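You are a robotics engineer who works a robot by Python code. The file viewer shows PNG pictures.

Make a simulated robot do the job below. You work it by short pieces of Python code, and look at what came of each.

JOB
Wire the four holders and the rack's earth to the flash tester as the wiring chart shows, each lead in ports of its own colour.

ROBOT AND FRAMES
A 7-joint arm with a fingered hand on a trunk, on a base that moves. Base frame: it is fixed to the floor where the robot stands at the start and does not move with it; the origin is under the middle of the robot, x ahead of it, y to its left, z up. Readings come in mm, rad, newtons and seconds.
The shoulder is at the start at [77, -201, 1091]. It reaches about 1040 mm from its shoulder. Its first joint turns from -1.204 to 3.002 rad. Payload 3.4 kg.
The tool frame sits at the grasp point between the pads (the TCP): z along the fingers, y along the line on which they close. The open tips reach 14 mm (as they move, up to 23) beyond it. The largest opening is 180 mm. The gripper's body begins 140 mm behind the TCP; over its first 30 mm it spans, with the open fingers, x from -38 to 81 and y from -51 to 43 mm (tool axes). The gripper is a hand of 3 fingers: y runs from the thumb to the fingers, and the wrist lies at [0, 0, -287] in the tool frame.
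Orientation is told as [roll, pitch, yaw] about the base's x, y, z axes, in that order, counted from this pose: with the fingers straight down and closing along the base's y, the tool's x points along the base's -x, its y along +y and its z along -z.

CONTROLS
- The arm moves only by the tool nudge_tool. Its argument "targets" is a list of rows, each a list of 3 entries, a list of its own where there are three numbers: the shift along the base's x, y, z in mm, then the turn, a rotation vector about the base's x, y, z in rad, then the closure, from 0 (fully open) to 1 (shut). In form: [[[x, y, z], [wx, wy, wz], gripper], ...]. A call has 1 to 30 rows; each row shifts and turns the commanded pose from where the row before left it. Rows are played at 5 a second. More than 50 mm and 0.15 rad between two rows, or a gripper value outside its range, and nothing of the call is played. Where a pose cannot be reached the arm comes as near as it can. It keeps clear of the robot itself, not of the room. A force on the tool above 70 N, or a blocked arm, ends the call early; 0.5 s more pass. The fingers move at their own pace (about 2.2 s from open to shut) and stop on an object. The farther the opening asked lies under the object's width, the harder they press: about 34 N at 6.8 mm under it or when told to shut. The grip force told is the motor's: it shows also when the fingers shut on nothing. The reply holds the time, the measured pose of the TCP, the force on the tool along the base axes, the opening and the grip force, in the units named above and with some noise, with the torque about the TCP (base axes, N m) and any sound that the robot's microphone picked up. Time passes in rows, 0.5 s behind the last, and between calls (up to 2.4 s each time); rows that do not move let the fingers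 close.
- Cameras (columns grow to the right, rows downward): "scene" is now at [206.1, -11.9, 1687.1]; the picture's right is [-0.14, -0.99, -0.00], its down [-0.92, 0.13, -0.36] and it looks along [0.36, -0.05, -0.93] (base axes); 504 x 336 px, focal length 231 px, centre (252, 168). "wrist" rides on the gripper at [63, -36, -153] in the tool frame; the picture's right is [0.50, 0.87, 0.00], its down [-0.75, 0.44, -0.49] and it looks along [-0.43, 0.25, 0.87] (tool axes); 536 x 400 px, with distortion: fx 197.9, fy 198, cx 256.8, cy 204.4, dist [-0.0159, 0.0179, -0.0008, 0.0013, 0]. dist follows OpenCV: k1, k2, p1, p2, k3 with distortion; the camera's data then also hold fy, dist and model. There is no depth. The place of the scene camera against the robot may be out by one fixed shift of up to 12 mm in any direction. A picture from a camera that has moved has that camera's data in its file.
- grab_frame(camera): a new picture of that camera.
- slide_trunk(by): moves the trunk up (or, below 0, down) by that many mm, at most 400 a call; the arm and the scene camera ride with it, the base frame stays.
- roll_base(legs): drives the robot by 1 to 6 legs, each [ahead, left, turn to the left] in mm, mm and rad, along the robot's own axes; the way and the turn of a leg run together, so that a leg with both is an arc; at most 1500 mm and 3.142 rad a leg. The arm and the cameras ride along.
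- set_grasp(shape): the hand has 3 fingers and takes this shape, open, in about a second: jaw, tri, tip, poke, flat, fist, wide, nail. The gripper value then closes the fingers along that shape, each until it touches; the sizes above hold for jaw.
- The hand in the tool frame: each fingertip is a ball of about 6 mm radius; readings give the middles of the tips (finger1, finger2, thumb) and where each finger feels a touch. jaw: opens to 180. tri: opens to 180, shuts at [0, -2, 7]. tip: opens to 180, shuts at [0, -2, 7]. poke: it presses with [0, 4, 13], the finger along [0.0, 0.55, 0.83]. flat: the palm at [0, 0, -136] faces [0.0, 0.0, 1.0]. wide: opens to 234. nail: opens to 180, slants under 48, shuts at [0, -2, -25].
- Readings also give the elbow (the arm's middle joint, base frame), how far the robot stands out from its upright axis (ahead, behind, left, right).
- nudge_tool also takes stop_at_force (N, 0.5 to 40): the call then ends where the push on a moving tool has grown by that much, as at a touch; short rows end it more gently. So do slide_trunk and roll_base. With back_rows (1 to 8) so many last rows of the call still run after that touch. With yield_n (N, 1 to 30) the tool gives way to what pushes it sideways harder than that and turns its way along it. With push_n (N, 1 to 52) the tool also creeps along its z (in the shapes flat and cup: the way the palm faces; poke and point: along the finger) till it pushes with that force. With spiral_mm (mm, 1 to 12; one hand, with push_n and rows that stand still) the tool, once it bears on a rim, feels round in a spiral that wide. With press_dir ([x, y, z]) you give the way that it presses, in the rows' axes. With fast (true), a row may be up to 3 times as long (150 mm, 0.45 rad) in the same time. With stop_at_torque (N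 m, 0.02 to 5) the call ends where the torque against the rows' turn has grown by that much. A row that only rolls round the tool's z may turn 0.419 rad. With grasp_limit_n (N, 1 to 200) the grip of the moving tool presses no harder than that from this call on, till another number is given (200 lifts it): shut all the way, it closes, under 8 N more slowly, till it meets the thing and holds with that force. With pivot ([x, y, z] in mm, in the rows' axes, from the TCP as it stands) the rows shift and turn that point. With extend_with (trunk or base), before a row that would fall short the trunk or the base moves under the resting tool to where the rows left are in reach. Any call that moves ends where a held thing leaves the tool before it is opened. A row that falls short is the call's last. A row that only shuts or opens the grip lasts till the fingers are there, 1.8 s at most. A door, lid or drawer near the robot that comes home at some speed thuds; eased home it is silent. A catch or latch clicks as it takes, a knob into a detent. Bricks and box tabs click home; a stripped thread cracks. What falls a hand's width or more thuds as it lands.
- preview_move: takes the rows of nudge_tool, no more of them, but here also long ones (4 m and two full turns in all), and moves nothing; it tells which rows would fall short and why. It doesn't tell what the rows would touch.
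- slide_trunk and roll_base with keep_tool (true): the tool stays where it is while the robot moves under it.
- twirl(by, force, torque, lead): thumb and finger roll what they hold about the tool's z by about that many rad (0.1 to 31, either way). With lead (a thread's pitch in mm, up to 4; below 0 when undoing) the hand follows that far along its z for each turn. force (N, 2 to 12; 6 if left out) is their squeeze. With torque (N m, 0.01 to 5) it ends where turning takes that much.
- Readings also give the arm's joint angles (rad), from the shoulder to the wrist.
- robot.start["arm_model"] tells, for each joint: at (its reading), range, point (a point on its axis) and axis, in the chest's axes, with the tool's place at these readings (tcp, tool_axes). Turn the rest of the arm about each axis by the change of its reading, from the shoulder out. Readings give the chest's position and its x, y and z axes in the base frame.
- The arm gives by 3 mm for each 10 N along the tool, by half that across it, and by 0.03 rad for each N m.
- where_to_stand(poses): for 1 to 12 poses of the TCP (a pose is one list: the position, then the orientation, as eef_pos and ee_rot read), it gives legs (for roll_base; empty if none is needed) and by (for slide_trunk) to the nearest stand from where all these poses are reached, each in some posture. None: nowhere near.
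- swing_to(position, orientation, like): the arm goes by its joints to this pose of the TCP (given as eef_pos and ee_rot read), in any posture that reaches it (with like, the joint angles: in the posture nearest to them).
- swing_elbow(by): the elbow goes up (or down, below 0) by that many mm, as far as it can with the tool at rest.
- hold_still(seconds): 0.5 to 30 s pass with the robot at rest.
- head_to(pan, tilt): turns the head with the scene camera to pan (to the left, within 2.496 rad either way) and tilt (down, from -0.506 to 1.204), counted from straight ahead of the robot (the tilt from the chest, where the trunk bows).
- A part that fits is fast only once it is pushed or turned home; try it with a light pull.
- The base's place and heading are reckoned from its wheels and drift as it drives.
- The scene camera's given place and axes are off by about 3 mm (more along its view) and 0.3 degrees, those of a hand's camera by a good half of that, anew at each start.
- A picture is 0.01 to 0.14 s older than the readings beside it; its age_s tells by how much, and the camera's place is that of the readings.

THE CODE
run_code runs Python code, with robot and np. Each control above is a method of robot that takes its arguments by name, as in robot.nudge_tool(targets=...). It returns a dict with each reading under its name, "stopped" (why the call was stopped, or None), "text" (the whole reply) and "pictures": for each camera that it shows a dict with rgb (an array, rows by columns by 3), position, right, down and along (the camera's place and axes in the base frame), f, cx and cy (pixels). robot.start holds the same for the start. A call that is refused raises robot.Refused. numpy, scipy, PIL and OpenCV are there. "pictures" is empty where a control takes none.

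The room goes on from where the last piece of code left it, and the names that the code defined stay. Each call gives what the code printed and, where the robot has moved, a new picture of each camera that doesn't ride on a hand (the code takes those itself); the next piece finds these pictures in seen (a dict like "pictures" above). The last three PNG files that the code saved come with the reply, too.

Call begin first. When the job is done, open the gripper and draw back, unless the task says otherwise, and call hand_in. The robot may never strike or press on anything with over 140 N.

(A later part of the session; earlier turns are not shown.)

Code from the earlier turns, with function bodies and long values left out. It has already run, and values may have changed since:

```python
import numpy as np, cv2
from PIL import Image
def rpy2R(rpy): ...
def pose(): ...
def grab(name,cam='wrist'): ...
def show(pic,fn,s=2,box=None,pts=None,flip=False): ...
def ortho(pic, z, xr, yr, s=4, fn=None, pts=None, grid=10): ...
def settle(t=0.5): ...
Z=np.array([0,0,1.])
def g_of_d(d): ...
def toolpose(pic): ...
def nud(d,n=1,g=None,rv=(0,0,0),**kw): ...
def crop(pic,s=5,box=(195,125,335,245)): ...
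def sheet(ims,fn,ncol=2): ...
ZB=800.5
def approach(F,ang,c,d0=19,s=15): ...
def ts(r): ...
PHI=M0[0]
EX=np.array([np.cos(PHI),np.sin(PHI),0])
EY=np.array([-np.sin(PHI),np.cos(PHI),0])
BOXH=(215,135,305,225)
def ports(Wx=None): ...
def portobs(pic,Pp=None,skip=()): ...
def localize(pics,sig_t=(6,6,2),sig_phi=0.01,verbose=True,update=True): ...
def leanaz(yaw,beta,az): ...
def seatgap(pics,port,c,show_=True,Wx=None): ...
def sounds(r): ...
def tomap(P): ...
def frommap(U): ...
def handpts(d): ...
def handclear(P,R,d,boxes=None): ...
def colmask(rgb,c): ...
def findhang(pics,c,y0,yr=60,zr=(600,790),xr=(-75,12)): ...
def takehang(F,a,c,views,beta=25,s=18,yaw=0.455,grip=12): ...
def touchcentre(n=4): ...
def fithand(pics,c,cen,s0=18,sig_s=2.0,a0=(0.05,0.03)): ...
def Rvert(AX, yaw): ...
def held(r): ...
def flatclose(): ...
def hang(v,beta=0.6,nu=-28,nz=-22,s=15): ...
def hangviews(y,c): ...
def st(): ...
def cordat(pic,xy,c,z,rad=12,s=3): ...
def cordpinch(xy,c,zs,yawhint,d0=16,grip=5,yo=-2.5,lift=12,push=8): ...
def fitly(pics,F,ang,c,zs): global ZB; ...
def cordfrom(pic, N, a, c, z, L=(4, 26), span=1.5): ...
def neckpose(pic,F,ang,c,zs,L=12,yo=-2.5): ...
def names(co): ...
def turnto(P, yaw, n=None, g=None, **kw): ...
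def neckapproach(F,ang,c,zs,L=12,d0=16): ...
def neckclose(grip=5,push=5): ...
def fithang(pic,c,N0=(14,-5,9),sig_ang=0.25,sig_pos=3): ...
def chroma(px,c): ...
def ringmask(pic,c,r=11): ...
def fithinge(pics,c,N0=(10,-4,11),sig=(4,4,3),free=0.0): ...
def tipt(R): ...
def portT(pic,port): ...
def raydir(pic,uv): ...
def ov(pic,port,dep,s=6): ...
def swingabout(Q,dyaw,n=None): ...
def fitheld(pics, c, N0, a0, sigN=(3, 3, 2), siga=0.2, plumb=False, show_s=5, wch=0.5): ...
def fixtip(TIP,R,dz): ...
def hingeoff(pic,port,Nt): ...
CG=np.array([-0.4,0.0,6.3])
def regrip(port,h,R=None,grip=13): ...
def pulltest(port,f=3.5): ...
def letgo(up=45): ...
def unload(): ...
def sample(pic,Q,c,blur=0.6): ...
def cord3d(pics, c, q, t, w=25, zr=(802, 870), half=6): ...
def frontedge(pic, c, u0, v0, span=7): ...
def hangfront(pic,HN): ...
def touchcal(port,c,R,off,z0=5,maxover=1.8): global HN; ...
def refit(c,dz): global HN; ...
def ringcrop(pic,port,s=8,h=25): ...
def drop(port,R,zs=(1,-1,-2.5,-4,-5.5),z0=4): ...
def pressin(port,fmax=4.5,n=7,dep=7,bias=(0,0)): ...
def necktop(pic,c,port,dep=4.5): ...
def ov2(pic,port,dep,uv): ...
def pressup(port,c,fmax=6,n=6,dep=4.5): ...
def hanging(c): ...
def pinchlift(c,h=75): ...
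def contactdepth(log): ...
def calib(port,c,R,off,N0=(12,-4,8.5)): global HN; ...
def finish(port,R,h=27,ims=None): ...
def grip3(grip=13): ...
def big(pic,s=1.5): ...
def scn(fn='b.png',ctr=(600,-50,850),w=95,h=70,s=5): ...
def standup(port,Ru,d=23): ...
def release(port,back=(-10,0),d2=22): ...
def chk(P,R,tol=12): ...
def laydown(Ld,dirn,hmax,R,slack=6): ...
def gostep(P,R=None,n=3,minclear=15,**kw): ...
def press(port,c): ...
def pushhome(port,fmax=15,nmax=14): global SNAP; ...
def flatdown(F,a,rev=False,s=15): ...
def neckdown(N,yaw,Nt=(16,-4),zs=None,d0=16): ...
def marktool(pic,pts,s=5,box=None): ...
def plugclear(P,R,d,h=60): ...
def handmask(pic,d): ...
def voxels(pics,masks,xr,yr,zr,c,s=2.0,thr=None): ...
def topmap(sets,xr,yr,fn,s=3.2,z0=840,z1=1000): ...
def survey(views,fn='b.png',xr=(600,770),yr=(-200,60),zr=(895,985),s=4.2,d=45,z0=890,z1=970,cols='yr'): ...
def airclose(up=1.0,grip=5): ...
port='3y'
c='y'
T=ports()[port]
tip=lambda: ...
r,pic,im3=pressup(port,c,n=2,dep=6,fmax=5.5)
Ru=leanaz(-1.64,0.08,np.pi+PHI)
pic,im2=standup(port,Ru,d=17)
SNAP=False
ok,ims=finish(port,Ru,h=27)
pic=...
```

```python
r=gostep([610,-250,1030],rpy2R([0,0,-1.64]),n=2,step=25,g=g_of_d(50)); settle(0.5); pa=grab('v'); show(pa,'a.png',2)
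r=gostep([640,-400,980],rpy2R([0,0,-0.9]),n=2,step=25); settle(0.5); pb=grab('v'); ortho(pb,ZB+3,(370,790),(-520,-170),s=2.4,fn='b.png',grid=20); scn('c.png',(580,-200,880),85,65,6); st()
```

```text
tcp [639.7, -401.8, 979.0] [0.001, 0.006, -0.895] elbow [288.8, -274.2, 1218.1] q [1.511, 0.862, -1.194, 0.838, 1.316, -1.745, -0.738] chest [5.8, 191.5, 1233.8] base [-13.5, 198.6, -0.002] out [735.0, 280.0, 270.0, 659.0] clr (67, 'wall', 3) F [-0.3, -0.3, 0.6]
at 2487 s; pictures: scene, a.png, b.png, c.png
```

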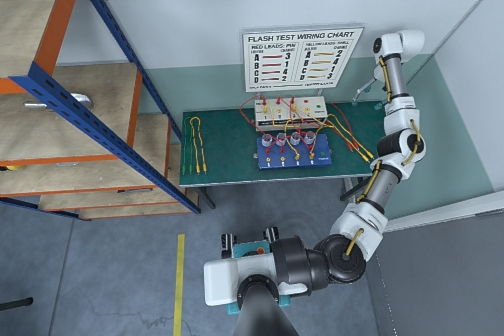

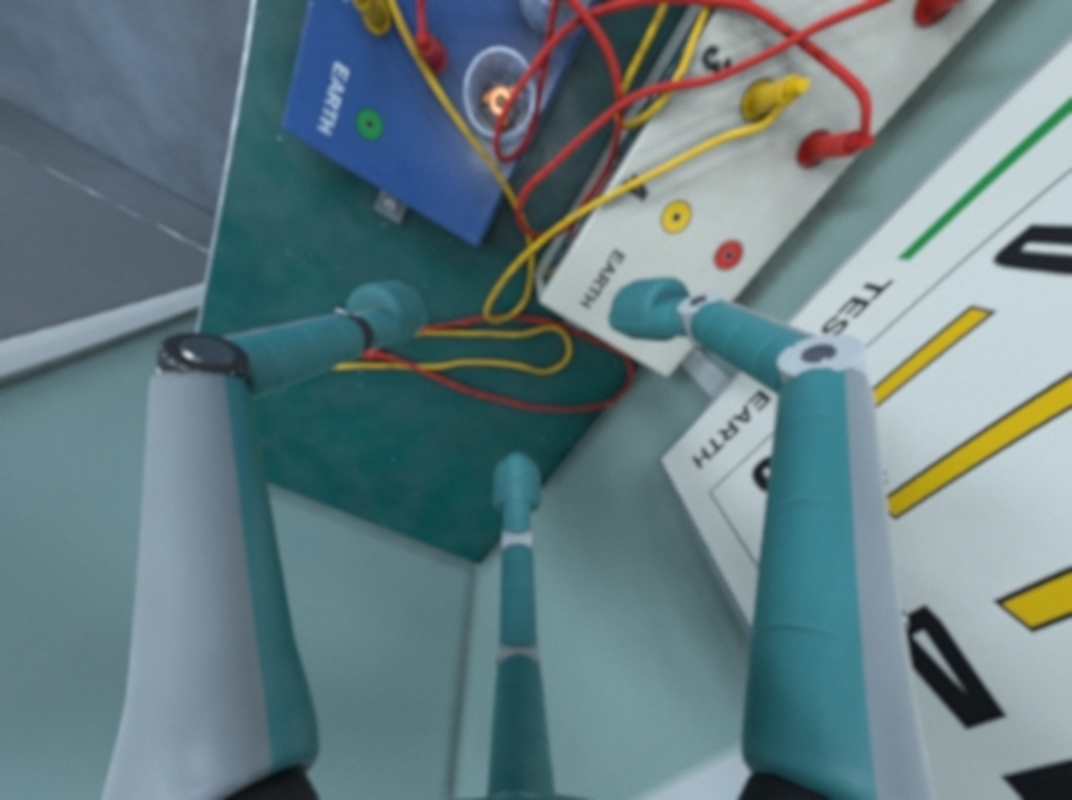

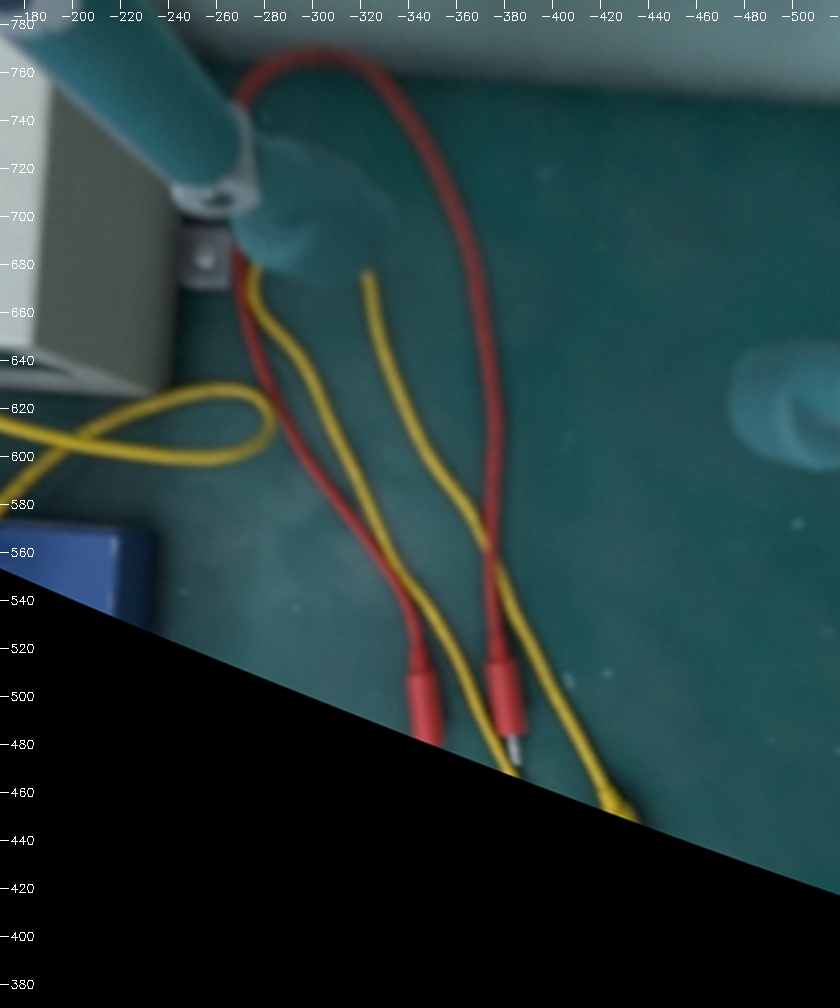

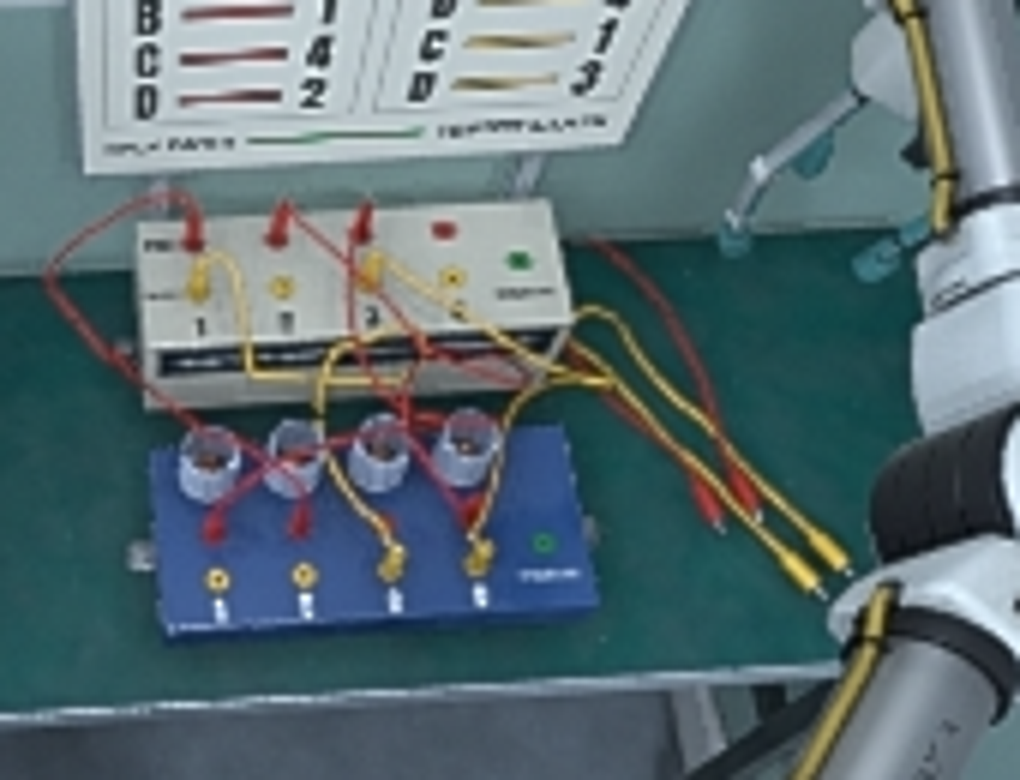

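```python
r=gostep([590,-400,900],rpy2R([0,0,0.0]),n=2,step=25,g=g_of_d(40)); r=gostep([585,-410,870],rpy2R([0,0,0.05]),n=1,step=15); settle(0.5); pa=grab('v')
r=gostep([590,-345,870],rpy2R([0,0,0.05]),n=1,step=20); settle(0.5); pb=grab('v')
F,a,x,e=fitly([pa,pb],[487,-382],-3.0,'r',ZB); print(F,x[2],e); N=F-40*a; t=cordfrom(pa,N,a,'r',ZB); print(N,t)
for s_ in (6,12,18,24): print(s_,cord3d([pa,pb],'r',(N-t*s_)[:2],t,w=6,zr=(801,825)))
print(cord3d([pa,pb],'y',(541,-383),(0.9,0.4),w=6,zr=(800,825)))
ortho(pa,ZB+4,(450,600),(-440,-300),s=6,fn='a.png',pts=[F,N]); st()
```

```text
[ 486.03  -382.677  807.002] -2.988761042725751 0.5575644810621782
[ 525.564 -376.588  807.002] [-0.945  0.326 -0.   ]
6 (array([ 531.764, -377.017,  807.774]), np.float64(0.27009458855931306))
12 (array([ 537.736, -378.105,  807.395]), np.float64(0.06265500628719599))
18 (array([ 542.704, -382.099,  802.853]), np.float64(0.024581511090533203))
24 (array([ 548.739, -383.005,  801.233]), np.float64(5.076982662681527e-06))
(array([ 540.49 , -381.853,  803.238]), np.float64(0.2581749353171837))
tcp [589.5, -346.0, 870.2] [-0.002, 0.001, 0.052] elbow [217.7, -328.1, 1176.9] q [1.278, 1.084, -1.255, 1.347, 1.408, -1.553, -1.386] chest [4.9, 192.3, 1233.2] base [-13.5, 198.6, -0.002] out [674.0, 280.0, 270.0, 628.0] clr (104, 'chart', 3) F [0.0, -0.4, -0.2]
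at 2494 s; pictures: scene, a.png
```

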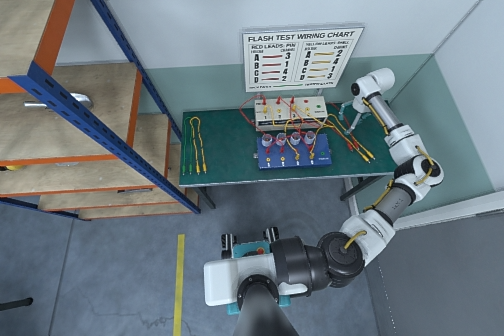

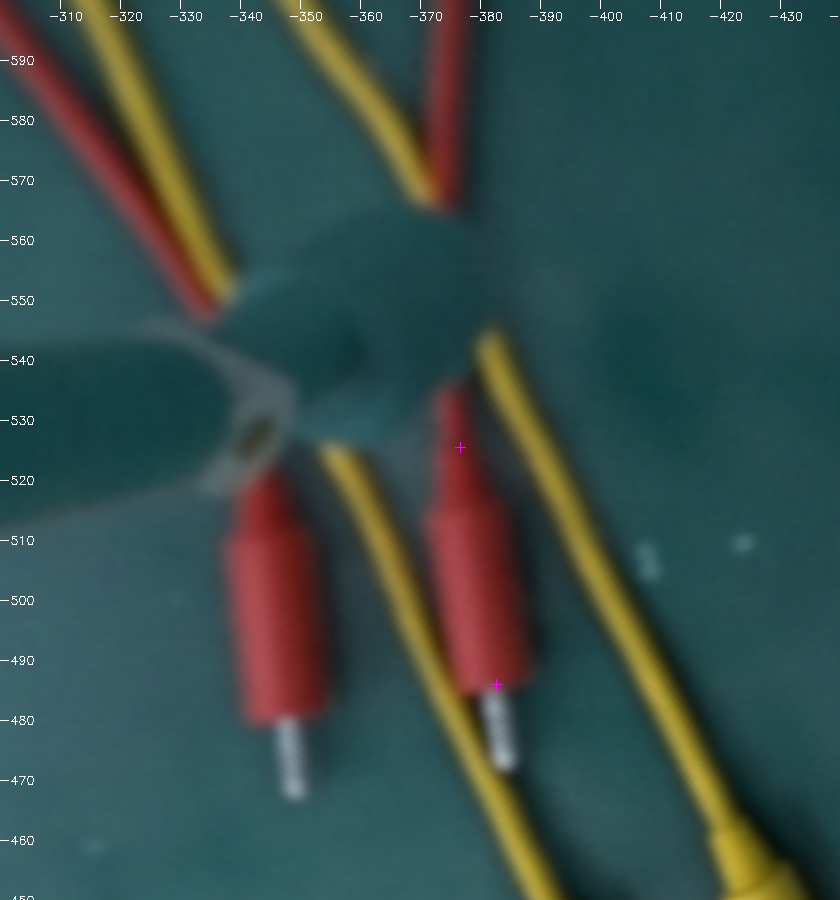

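```python
r,pic=neckdown(N,0.03,(16,-2.5),d0=18); ims=[marktool(pic,[(13,-5,8.5),(3.5,-1,8.5)])]; h0=toolpose(pic)[0][2]-ZB; print('h',h0)
r,im2=airclose(up=float(np.clip(16.3-h0,0.3,2.5))); r=nud([0,0,20],4); pic=grab('q')
sheet([cv2.resize(i,(400,400)) for i in ims+im2+[marktool(pic,[(13,-5,8.5)])]],'a.png',4); show(pic,'b.png',2); st()
```

```text
err [0.535 0.907 5.399]
F [0.0, 0.8, -0.6] w 25.4 gf 0.1 tips [[16, 9, 8], [-16, 9, 7], [0, -20, 7]] touch None stopped in row 13: the force on the tool changed by as much as was asked; the commanded pose now lies on the row's line, as far along as the tool got
err [ 0.814 -0.38  -1.312]
h 13.988455563963043
F [-0.2, 0.3, 1.3] w 0.0 gf 5.1 tips [[6, 3, 9], [-7, 4, 8], [0, -7, 7]] touch None 
F [-0.8, -0.2, -0.2] w 0.0 gf 5.2 tips [[4, 4, 8], [-3, 4, 7], [0, -6, 7]] touch None 
tcp [539.8, -375.7, 846.8] [-0.001, 0.0, 0.029] elbow [168.5, -350.7, 1172.6] q [1.176, 1.215, -1.225, 1.463, 1.424, -1.487, -1.374] chest [5.2, 191.6, 1231.4] base [-13.5, 198.6, -0.002] out [608.0, 280.0, 270.0, 638.0] clr (145, 'tester', 4) F [0.4, -0.4, 1.1]
at 2506 s; pictures: scene, a.png, b.png
```

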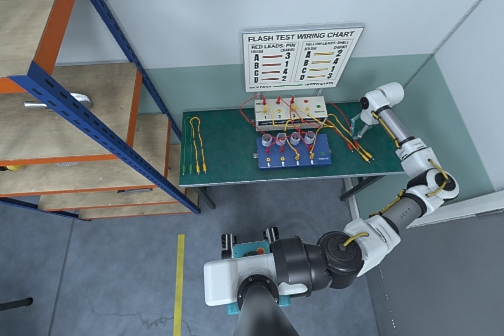

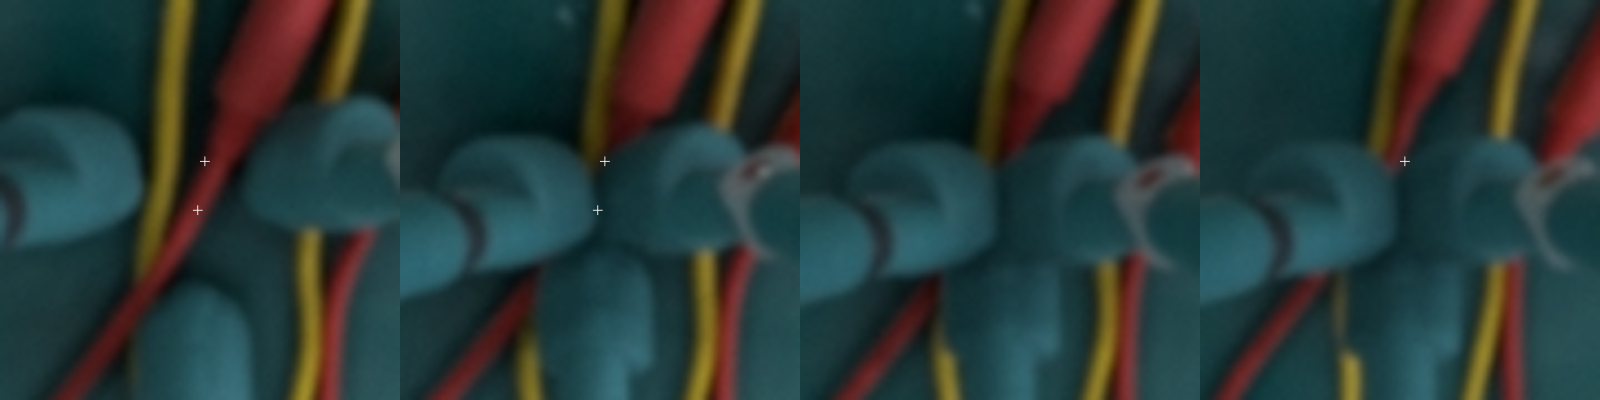

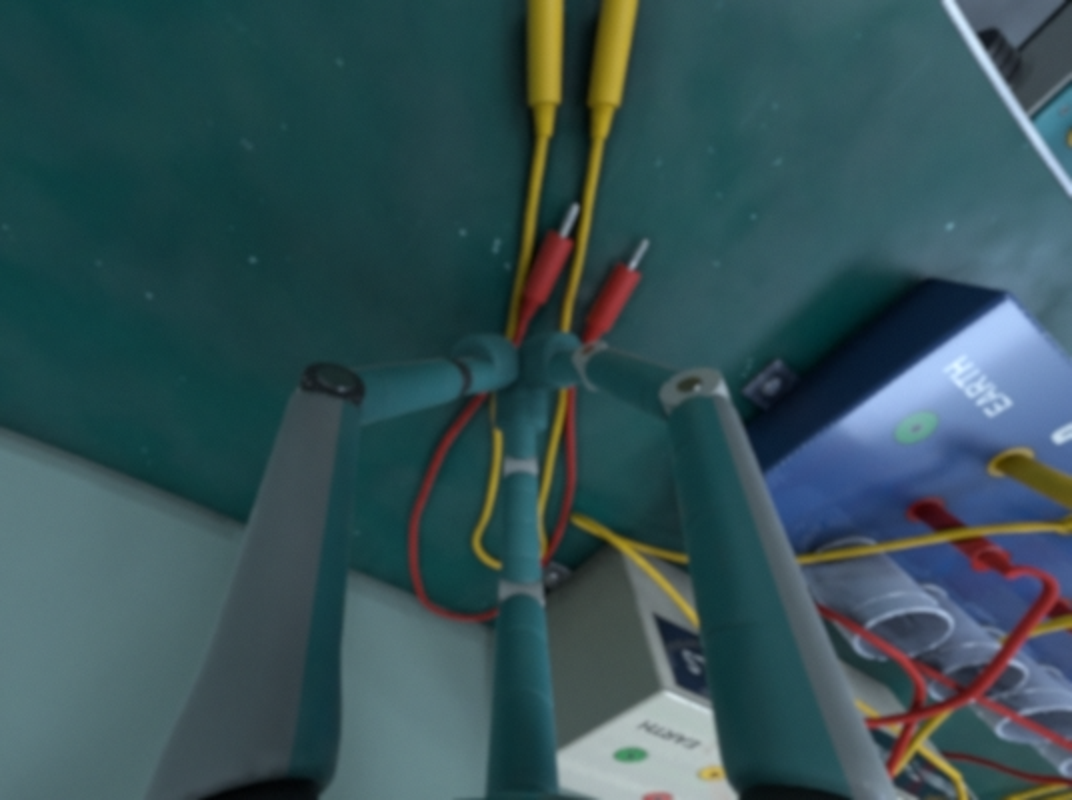

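```python
r=nud([0,0,25],3,g=g_of_d(26)); gostep([445,-430,880],rpy2R([0,0,0.43]),n=1,step=25)
F,a,ims=approach([425,-440],-2.7,'y'); r,im2=flatclose(); print(held(r)); sheet([cv2.resize(i,(400,400)) for i in ims+im2],'a.png',4)
if held(r):
    P_=pose()[0]; r=turnto(P_+[48,-52,0],0.85,n=12,stop_at_force=3); r=nud([0,0,-12],10,stop_at_force=2.5); ts(r); nud([0,0,1],1); r=nud([0,0,0],3,g=g_of_d(17)); r=nud([0,0,25],4); r=nud([0,0,35],2,g=g_of_d(40))
    gostep([590,-375,880],rpy2R([0,0,0.05]),n=1,step=25); settle(0.5); pic=grab('v'); ortho(pic,ZB+4,(400,620),(-520,-300),s=4.5,fn='b.png'); show(pic,'c.png',2)
st()
```

```text
far fit [ 426.269 -433.21    -2.577] 0.4
near fit [ 424.945 -435.078   -2.567] 0.39
err [ 0.699 -1.15   4.2  ]
eef_pos [435.5, -424.7, 813.7] | ee_rot [0.0, -0.003, 0.571] | force [-0.6, 0.1, 2.6] | torque [0.02, 0.01, -0.02] | width 26.9 | grip_force 0.1 | fingertips [[16.1, 10.0, 7.3], [-16.4, 9.8, 6.7], [0.3, -19.4, 6.4]] | touch [[16.7, 7.6, 14.7], None, [0.1, -21.6, 13.5]] | stopped stopped in row 9: the force on the tool changed by as much as was asked; the commanded pose now lies on the row's line, as far along as the tool got
err [-0.159 -0.333 -1.962]
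F [-0.7, -0.5, 3.4] w 16.9 gf 3.1 tips [[11, 8, 6], [-10, 7, 6], [0, -13, 7]] touch [[12.7, 3.1, 6.4], [-9.5, 2.9, 6.9], [-0.3, -11.1, 9.7]] 
F [-0.2, 0.4, -0.7] w 15.5 gf 3.3 tips [[11, 7, 7], [-10, 6, 7], [0, -13, 7]] touch [[11.7, 2.9, 8.0], [-11.3, 1.4, 8.4], [0.3, -10.2, 8.0]] 
True
F [-0.1, -0.7, 0.4] w 15.7 gf 2.9 tips [[11, 7, 7], [-10, 6, 7], [0, -13, 7]] touch [[12.3, 2.1, 7.8], [-10.8, 1.8, 8.0], [-0.1, -9.9, 7.9]] stopped in row 9: the force on the tool changed by as much as was asked; the commanded pose now lies on the row's line, as far along as the tool got
tcp [591.2, -376.4, 879.0] [0.002, 0.006, 0.054] elbow [225.9, -322.1, 1164.7] q [1.244, 1.059, -1.148, 1.246, 1.367, -1.607, -1.484] chest [6.0, 192.0, 1230.7] base [-13.4, 198.6, -0.002] out [676.0, 280.0, 270.0, 657.0] clr (109, 'chart', 3) F [-0.3, -0.1, 0.4]
at 2530 s; pictures: scene, a.png, b.png, c.png
```

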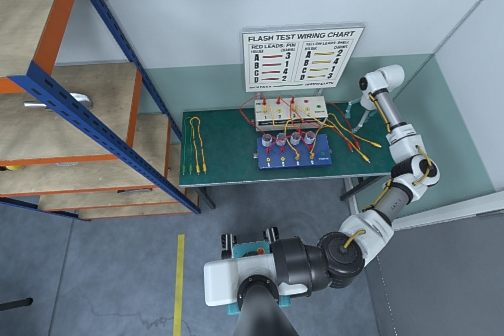

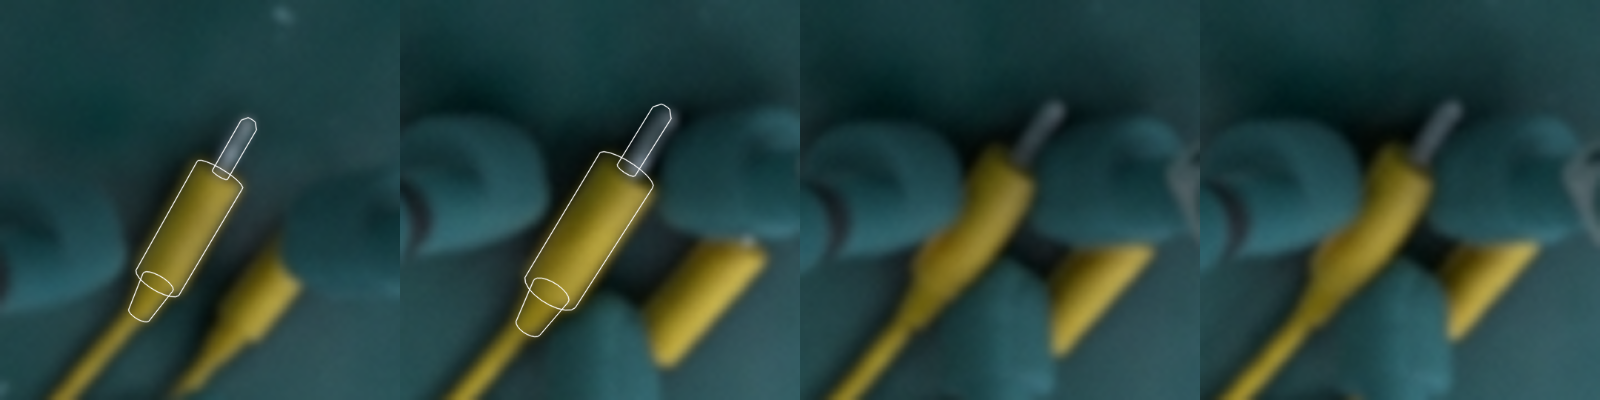

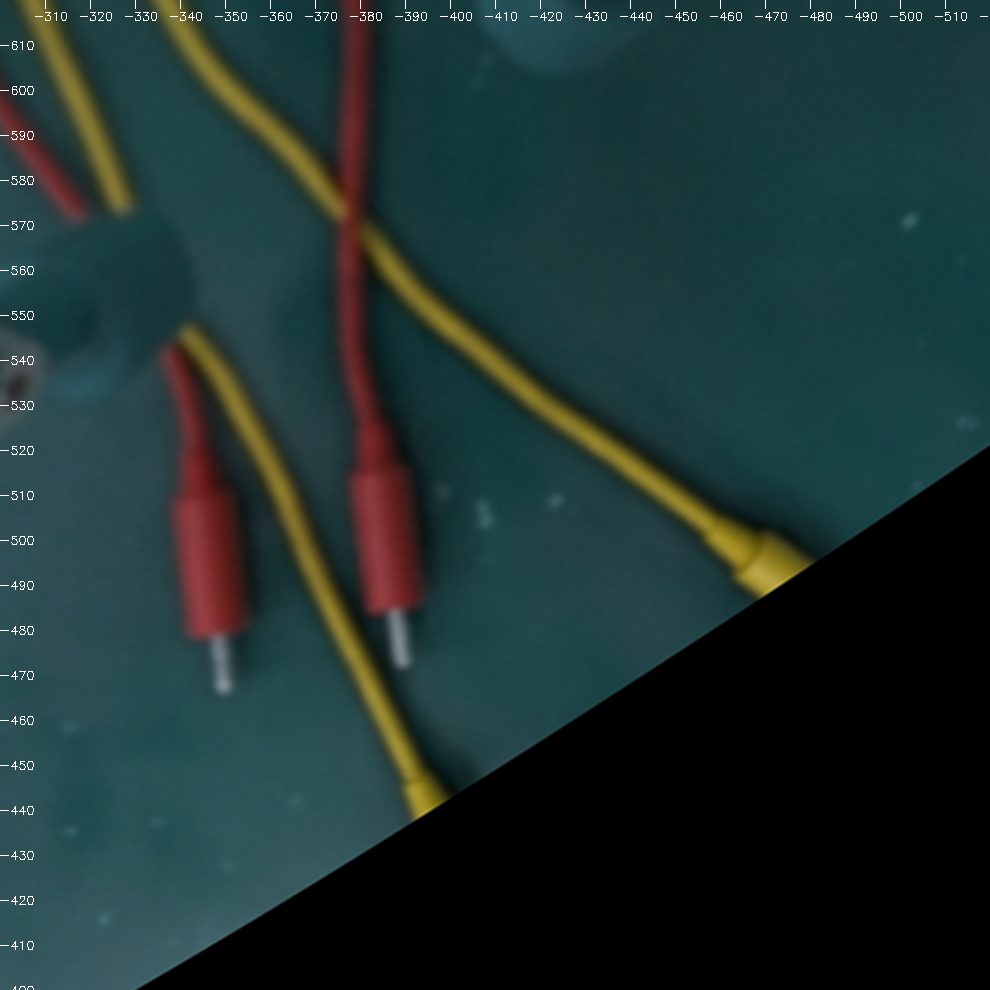

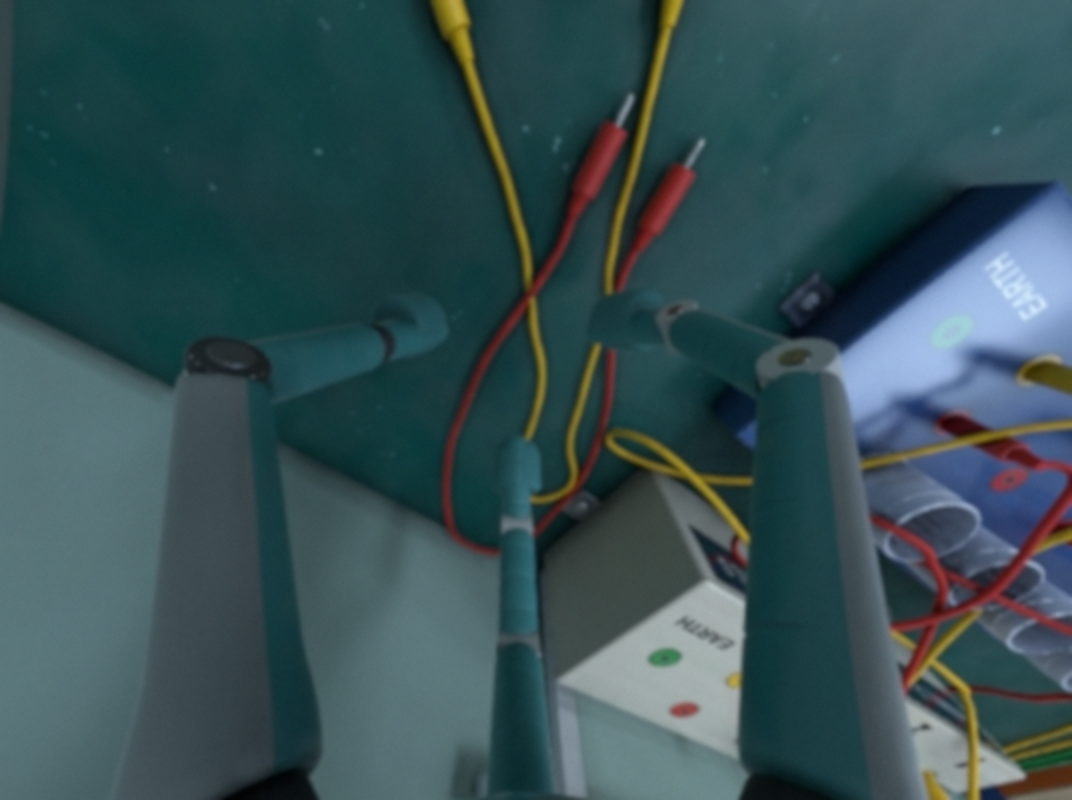

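```python
F,a,x,e=fitly([pic],[485,-387],-3.0,'r',ZB); N=F-40*a; t=cordfrom(pic,N,a,'r',ZB); print(F,x[2],e,N,t)
r,pic=neckdown(N,0.12,(16.5,-3),d0=16); ims=[marktool(pic,[(13,-5,8.5),(3.5,-1,8.5)])]; h0=toolpose(pic)[0][2]-ZB; print('h',h0)
r=nud([0,0,0],3,g=1.0,grasp_limit_n=5,push_n=2.5); ts(r); ims.append(marktool(grab('q'),[(13,-5,8.5),(3.5,-1,8.5)])); r=nud([0,0,12],8); ts(r); ims.append(crop(grab('q'),5,BOXH))
r=nud([0,0,60],8); r=settle(0.8); pic=grab('q')
sheet([cv2.resize(i,(400,400)) for i in ims+[marktool(pic,[(13,-5,8.5)])]],'a.png',4); show(pic,'b.png',2); st()
```

```text
[ 486.031 -387.86   807.   ] -3.0156213467974715 0.45590794678936297 [ 525.714 -382.834  807.   ] [-0.975 -0.221 -0.   ]
err [ 0.035 -0.068  6.331]
F [-0.3, -0.6, 0.4] w 19.7 gf 0.1 tips [[14, 8, 7], [-14, 8, 7], [0, -15, 7]] touch [[14.9, 8.4, 14.9], None, None] stopped in row 12: the force on the tool changed by as much as was asked; the commanded pose now lies on the row's line, as far along as the tool got
err [-1.762 -0.627 -1.873]
h 13.426936285842544
F [-0.4, -0.4, 2.3] w 0.2 gf 5.6 tips [[7, 4, 9], [-6, 4, 8], [0, -6, 8]] touch [[8.6, 3.5, 16.0], None, None] 
F [-0.3, -0.2, -0.1] w 0.2 gf 4.6 tips [[7, 4, 9], [-5, 6, 8], [0, -6, 8]] touch None 
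tcp [541.4, -379.6, 886.3] [0.003, 0.008, 0.117] elbow [171.3, -354.6, 1172.3] q [1.159, 1.213, -1.091, 1.468, 1.41, -1.609, -1.478] chest [4.4, 191.6, 1230.2] base [-13.5, 198.6, -0.002] out [607.0, 280.0, 270.0, 642.0] clr (160, 'chart', 3) F [0.0, 0.4, -0.6]
at 2543 s; pictures: scene, a.png, b.png
```

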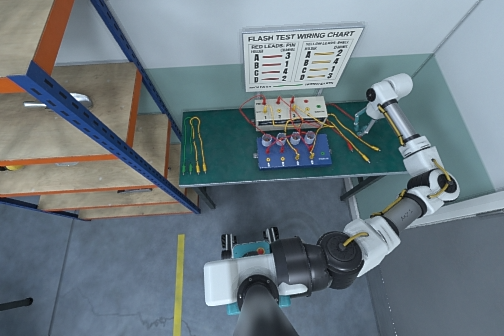

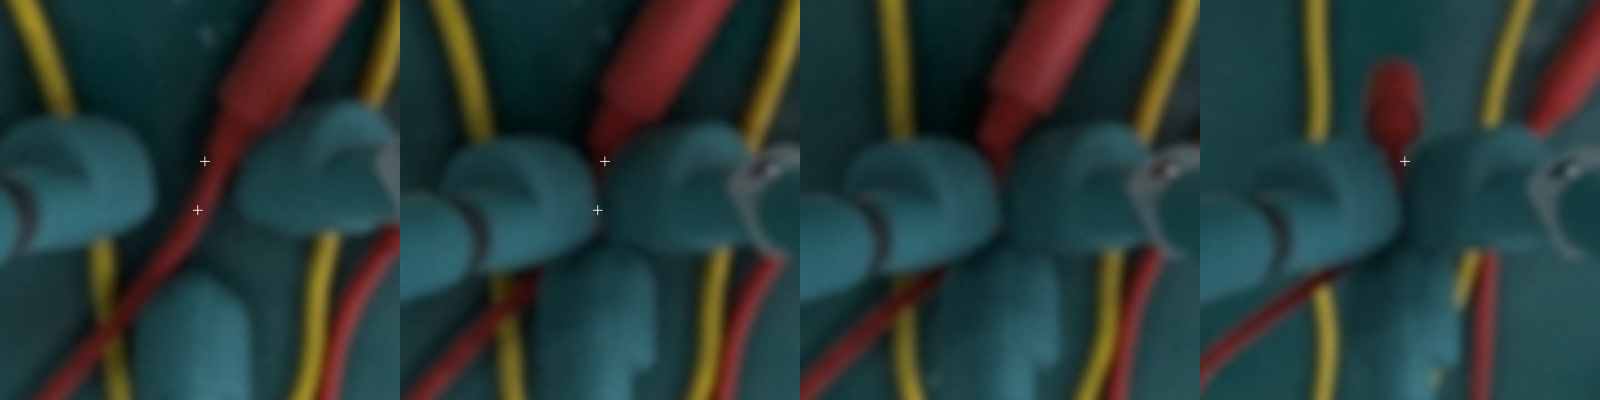

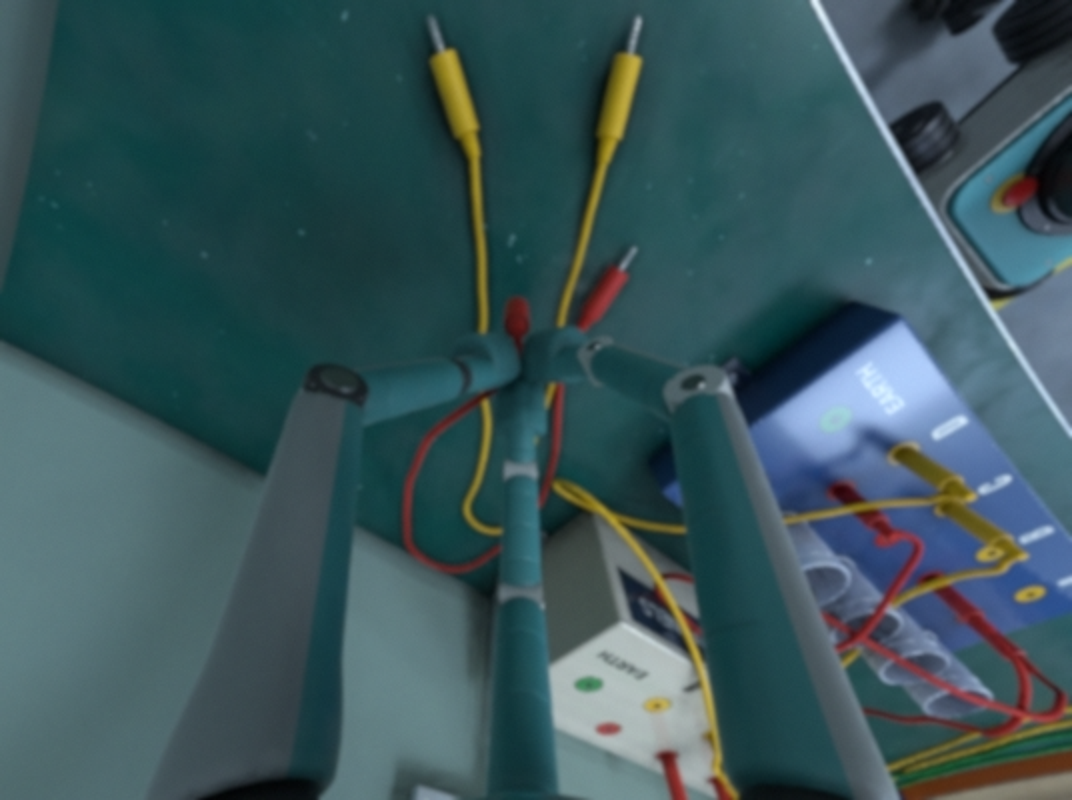

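```python
def holderclear(P,R,d):
    H=handpts(d); Q=P+H[:,:3]@R.T; Pp=ports(); best=1e9
    for n in 'ABCD':
        C_=Pp[n+'r']+EX*63.5; dr=np.maximum(0,np.hypot(Q[:,0]-C_[0],Q[:,1]-C_[1])-22); dz=np.maximum(0,Q[:,2]-891); best=min(best,(np.hypot(dr,dz)-H[:,3]).min())
    return round(float(best),1)
port='Cr'; c='r'; T=ports()[port]; HN=np.array([14,-8,9.5])
for yaw in (-0.2,0.0,0.2,0.45):
    Rl=leanaz(yaw,0.35,yaw-2.62); P_=T+Z*34-Rl@HN; print('lean',yaw,holderclear(P_,Rl,7),plugclear(P_,Rl,7,h=42),holderclear(P_,Rl,17),plugclear(P_,Rl,17,h=42))
for yaw in (-0.2,-0.07,0.05,0.15,0.3):
  for b,az in ((0.0,0),(0.08,np.pi),(0.12,-2.0)):
    Ru=leanaz(yaw,b,az); P_=T+Z*17-Ru@CG; print('up',yaw,b,az,holderclear(P_,Ru,16),plugclear(P_,Ru,16,h=42))
```

```text
lean -0.2 12.0 (23.2, 'Cy') 7.4 (18.3, 'Cy')
lean 0.0 14.1 (19.5, 'Cy') 10.6 (14.4, 'Cy')
lean 0.2 17.4 (16.3, 'Cy') 15.6 (11.0, 'Cy')
lean 0.45 17.9 (13.7, 'Cy') 14.3 (6.6, 'Cy')
up -0.2 0.0 0 0.2 (7.2, 'Cy')
up -0.2 0.08 3.141592653589793 4.2 (6.3, 'Cy')
up -0.2 0.12 -2.0 1.7 (5.9, 'Cy')
up -0.07 0.0 0 4.6 (4.5, 'Cy')
up -0.07 0.08 3.141592653589793 8.2 (3.6, 'Cy')
up -0.07 0.12 -2.0 5.3 (2.9, 'Cy')
up 0.05 0.0 0 9.3 (1.8, 'Cy')
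up 0.05 0.08 3.141592653589793 12.5 (0.8, 'Cy')
up 0.05 0.12 -2.0 9.4 (-1.3, 'Cy')
up 0.15 0.0 0 13.4 (-1.5, 'Cy')
up 0.15 0.08 3.141592653589793 16.4 (-2.9, 'Cy')
up 0.15 0.12 -2.0 13.2 (-4.9, 'Cy')
up 0.3 0.0 0 18.6 (-6.4, 'Cy')
up 0.3 0.08 3.141592653589793 19.7 (-8.5, 'Cy')
up 0.3 0.12 -2.0 18.7 (-9.7, 'Cy')
at 2543 s; pictures: none, as the robot has not moved
```

```python
Rl=leanaz(0.0,0.35,-2.62); off=-EY*29-EX*16; P_=T+Z*54+off-Rl@HN; print(holderclear(P_,Rl,7),plugclear(P_,Rl,7,h=42))
r=gostep([545,-350,1000],leanaz(0.05,0.1,-2.62),n=1,step=12,astep=0.05,stop_at_force=2.5); scn('a.png',(580,-220,880),85,65,6)
r=gostep([505,-200,1000],leanaz(0.0,0.25,-2.62),n=1,step=12,astep=0.05,stop_at_force=2.5)
r=gostep(T+off+Z*125-Rl@HN,Rl,n=1,step=12,astep=0.05,stop_at_force=2.5); localize([grab('q')]); T=ports()[port]
r=gostep(T+off+Z*76-Rl@HN,Rl,n=1,step=8,stop_at_force=2.5); st(); show(grab('w'),'c.png',2); scn('b.png',(560,-220,850),85,65,6)
```

```text
38.0 (25.2, 'Cy')
ports [['Ay', 'By', 'Cr', 'Rg', 'Tg']] shift [-0.81  -2.193 -1.465 -0.001] rms px 0.08
tcp [493.1, -95.8, 926.5] [0.178, -0.303, -0.03] elbow [119.9, -369.8, 1184.4] q [1.028, 1.354, -1.079, 2.342, 1.271, -1.285, -0.595] chest [4.8, 193.1, 1233.5] base [-13.5, 198.6, -0.002] out [540.0, 280.0, 270.0, 653.0] clr (148, 'rack', 4) F [-0.3, 0.4, 0.6]
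at 2564 s; pictures: scene, a.png, c.png, b.png
```

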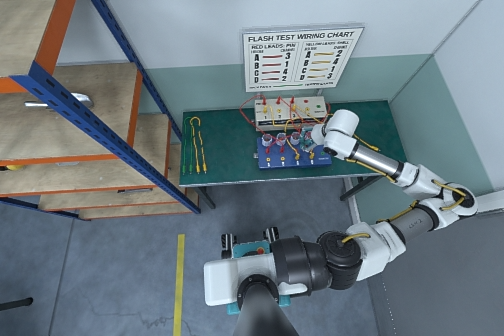

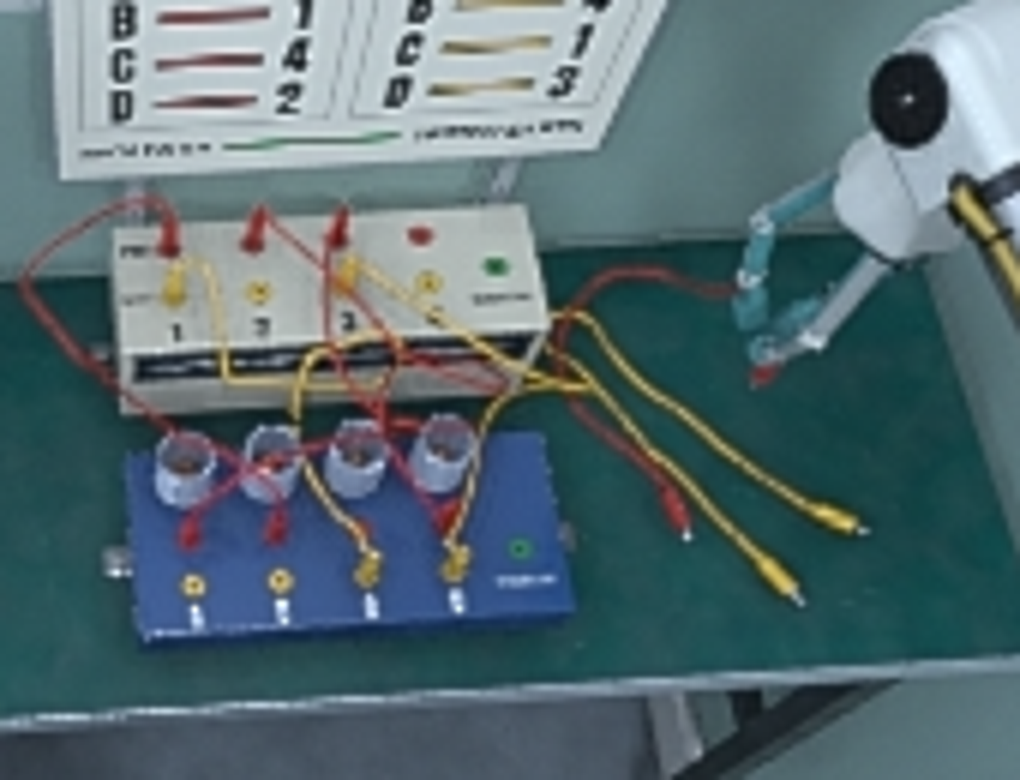

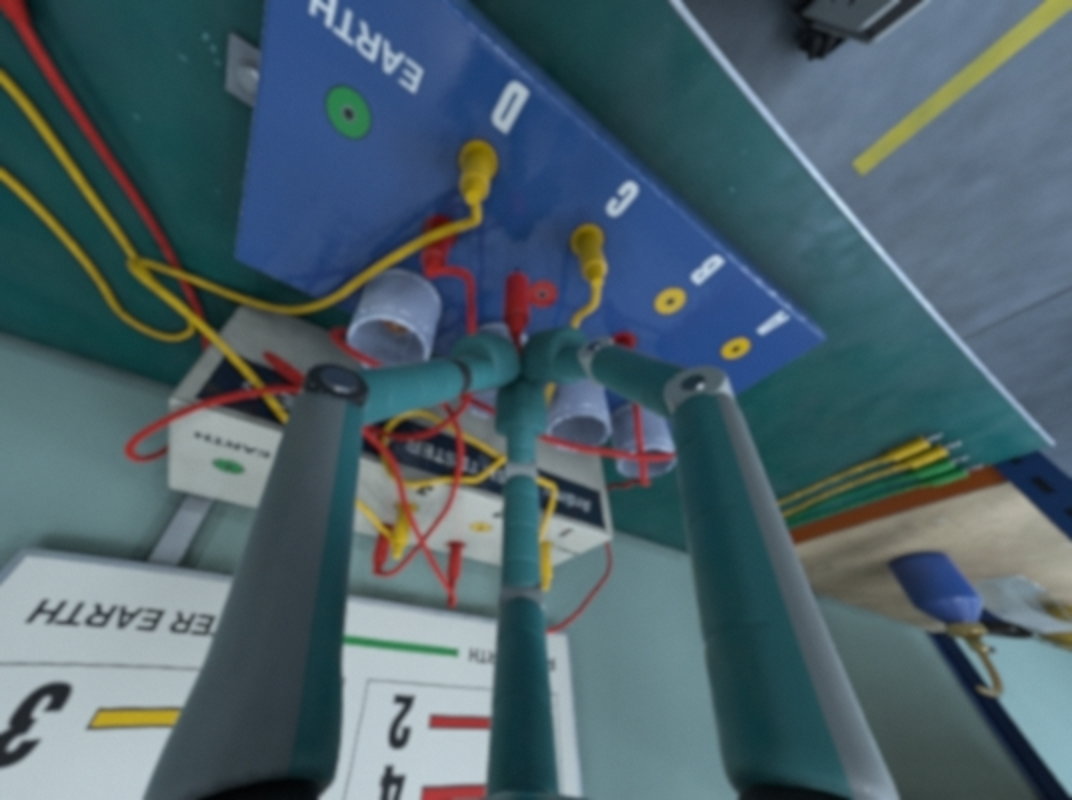

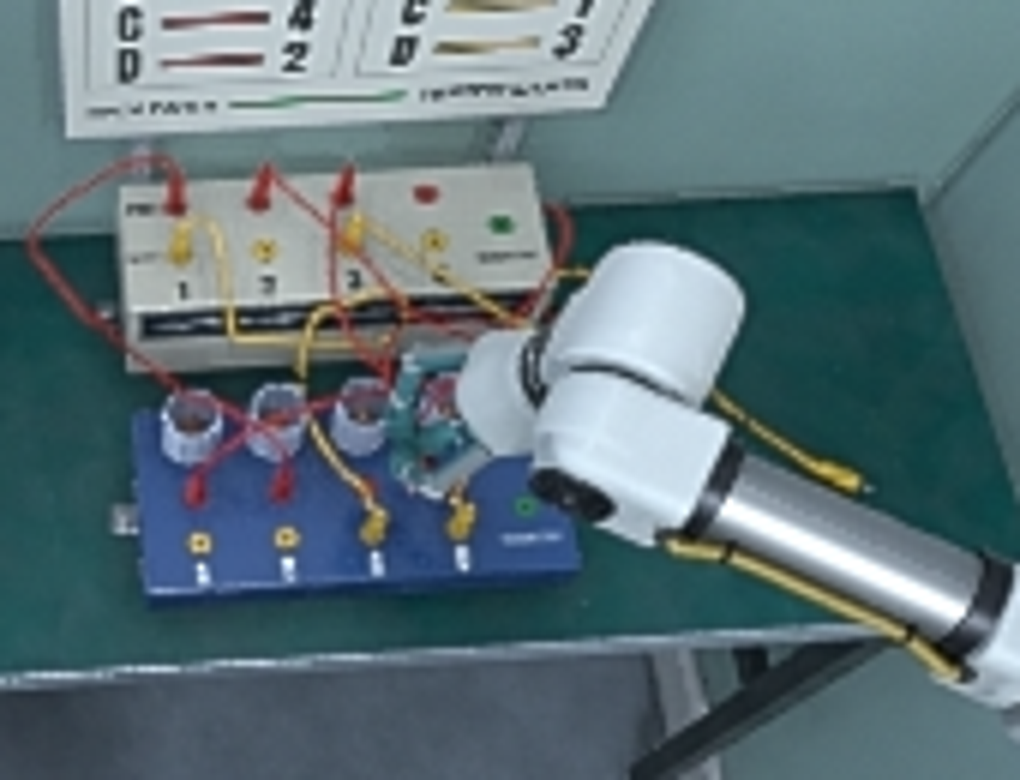

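```python
ims=calib(port,c,Rl,off,N0=tuple(HN)); sheet([cv2.resize(i,(400,400)) for i in ims],'a.png',3)
r,d,pic,im2=drop(port,Rl); sheet([cv2.resize(i,(300,300)) for i in im2],'b.png',3); Image.fromarray(cv2.resize(ov(pic,port,3.5),(500,500))).save('c.png'); st()
```

```text
hinge [14.5 -8.3  9.5] 0.53
model 258.0 135.7 seen [258.5 135.9]
[ 2.42 -0.04 -0.   -0.5 ]
[ 0.86 -0.06 -0.   -0.6 ]
[ 0.48  0.04 -0.   -0.8 ]
[-0.8   0.03  0.5  -0.2 ]
[-1.2  -0.41  1.1   0.8 ]
contact at 0.33
hinge [14.4 -8.3 10.2] -> [14.1 -8.4 10.2] 0.49
[-0.28  0.6   4.26]
[-1.06  0.74  1.47] [-0.7, 0.5, 0.6]
[ 0.61 -0.31 -0.3 ] [-0.7, 0.1, -0.5]
[-0.28  0.09 -3.25] [0.0, -0.3, 0.9]
[-0.1  -1.24 -4.61] [-0.2, 0.7, 0.3]
[ 0.15  0.48 -5.84] [-0.7, -0.3, 1.6]
tcp [510.8, -67.6, 900.5] [0.178, -0.303, -0.03] elbow [149.8, -357.2, 1159.8] q [0.993, 1.246, -1.105, 2.304, 1.175, -1.297, -0.545] chest [4.9, 193.4, 1233.5] base [-13.5, 198.6, -0.002] out [557.0, 280.0, 270.0, 640.0] clr (118, 'rack', 4) F [-0.7, -0.3, 1.6]
at 2591 s; pictures: scene, a.png, b.png, c.png
```

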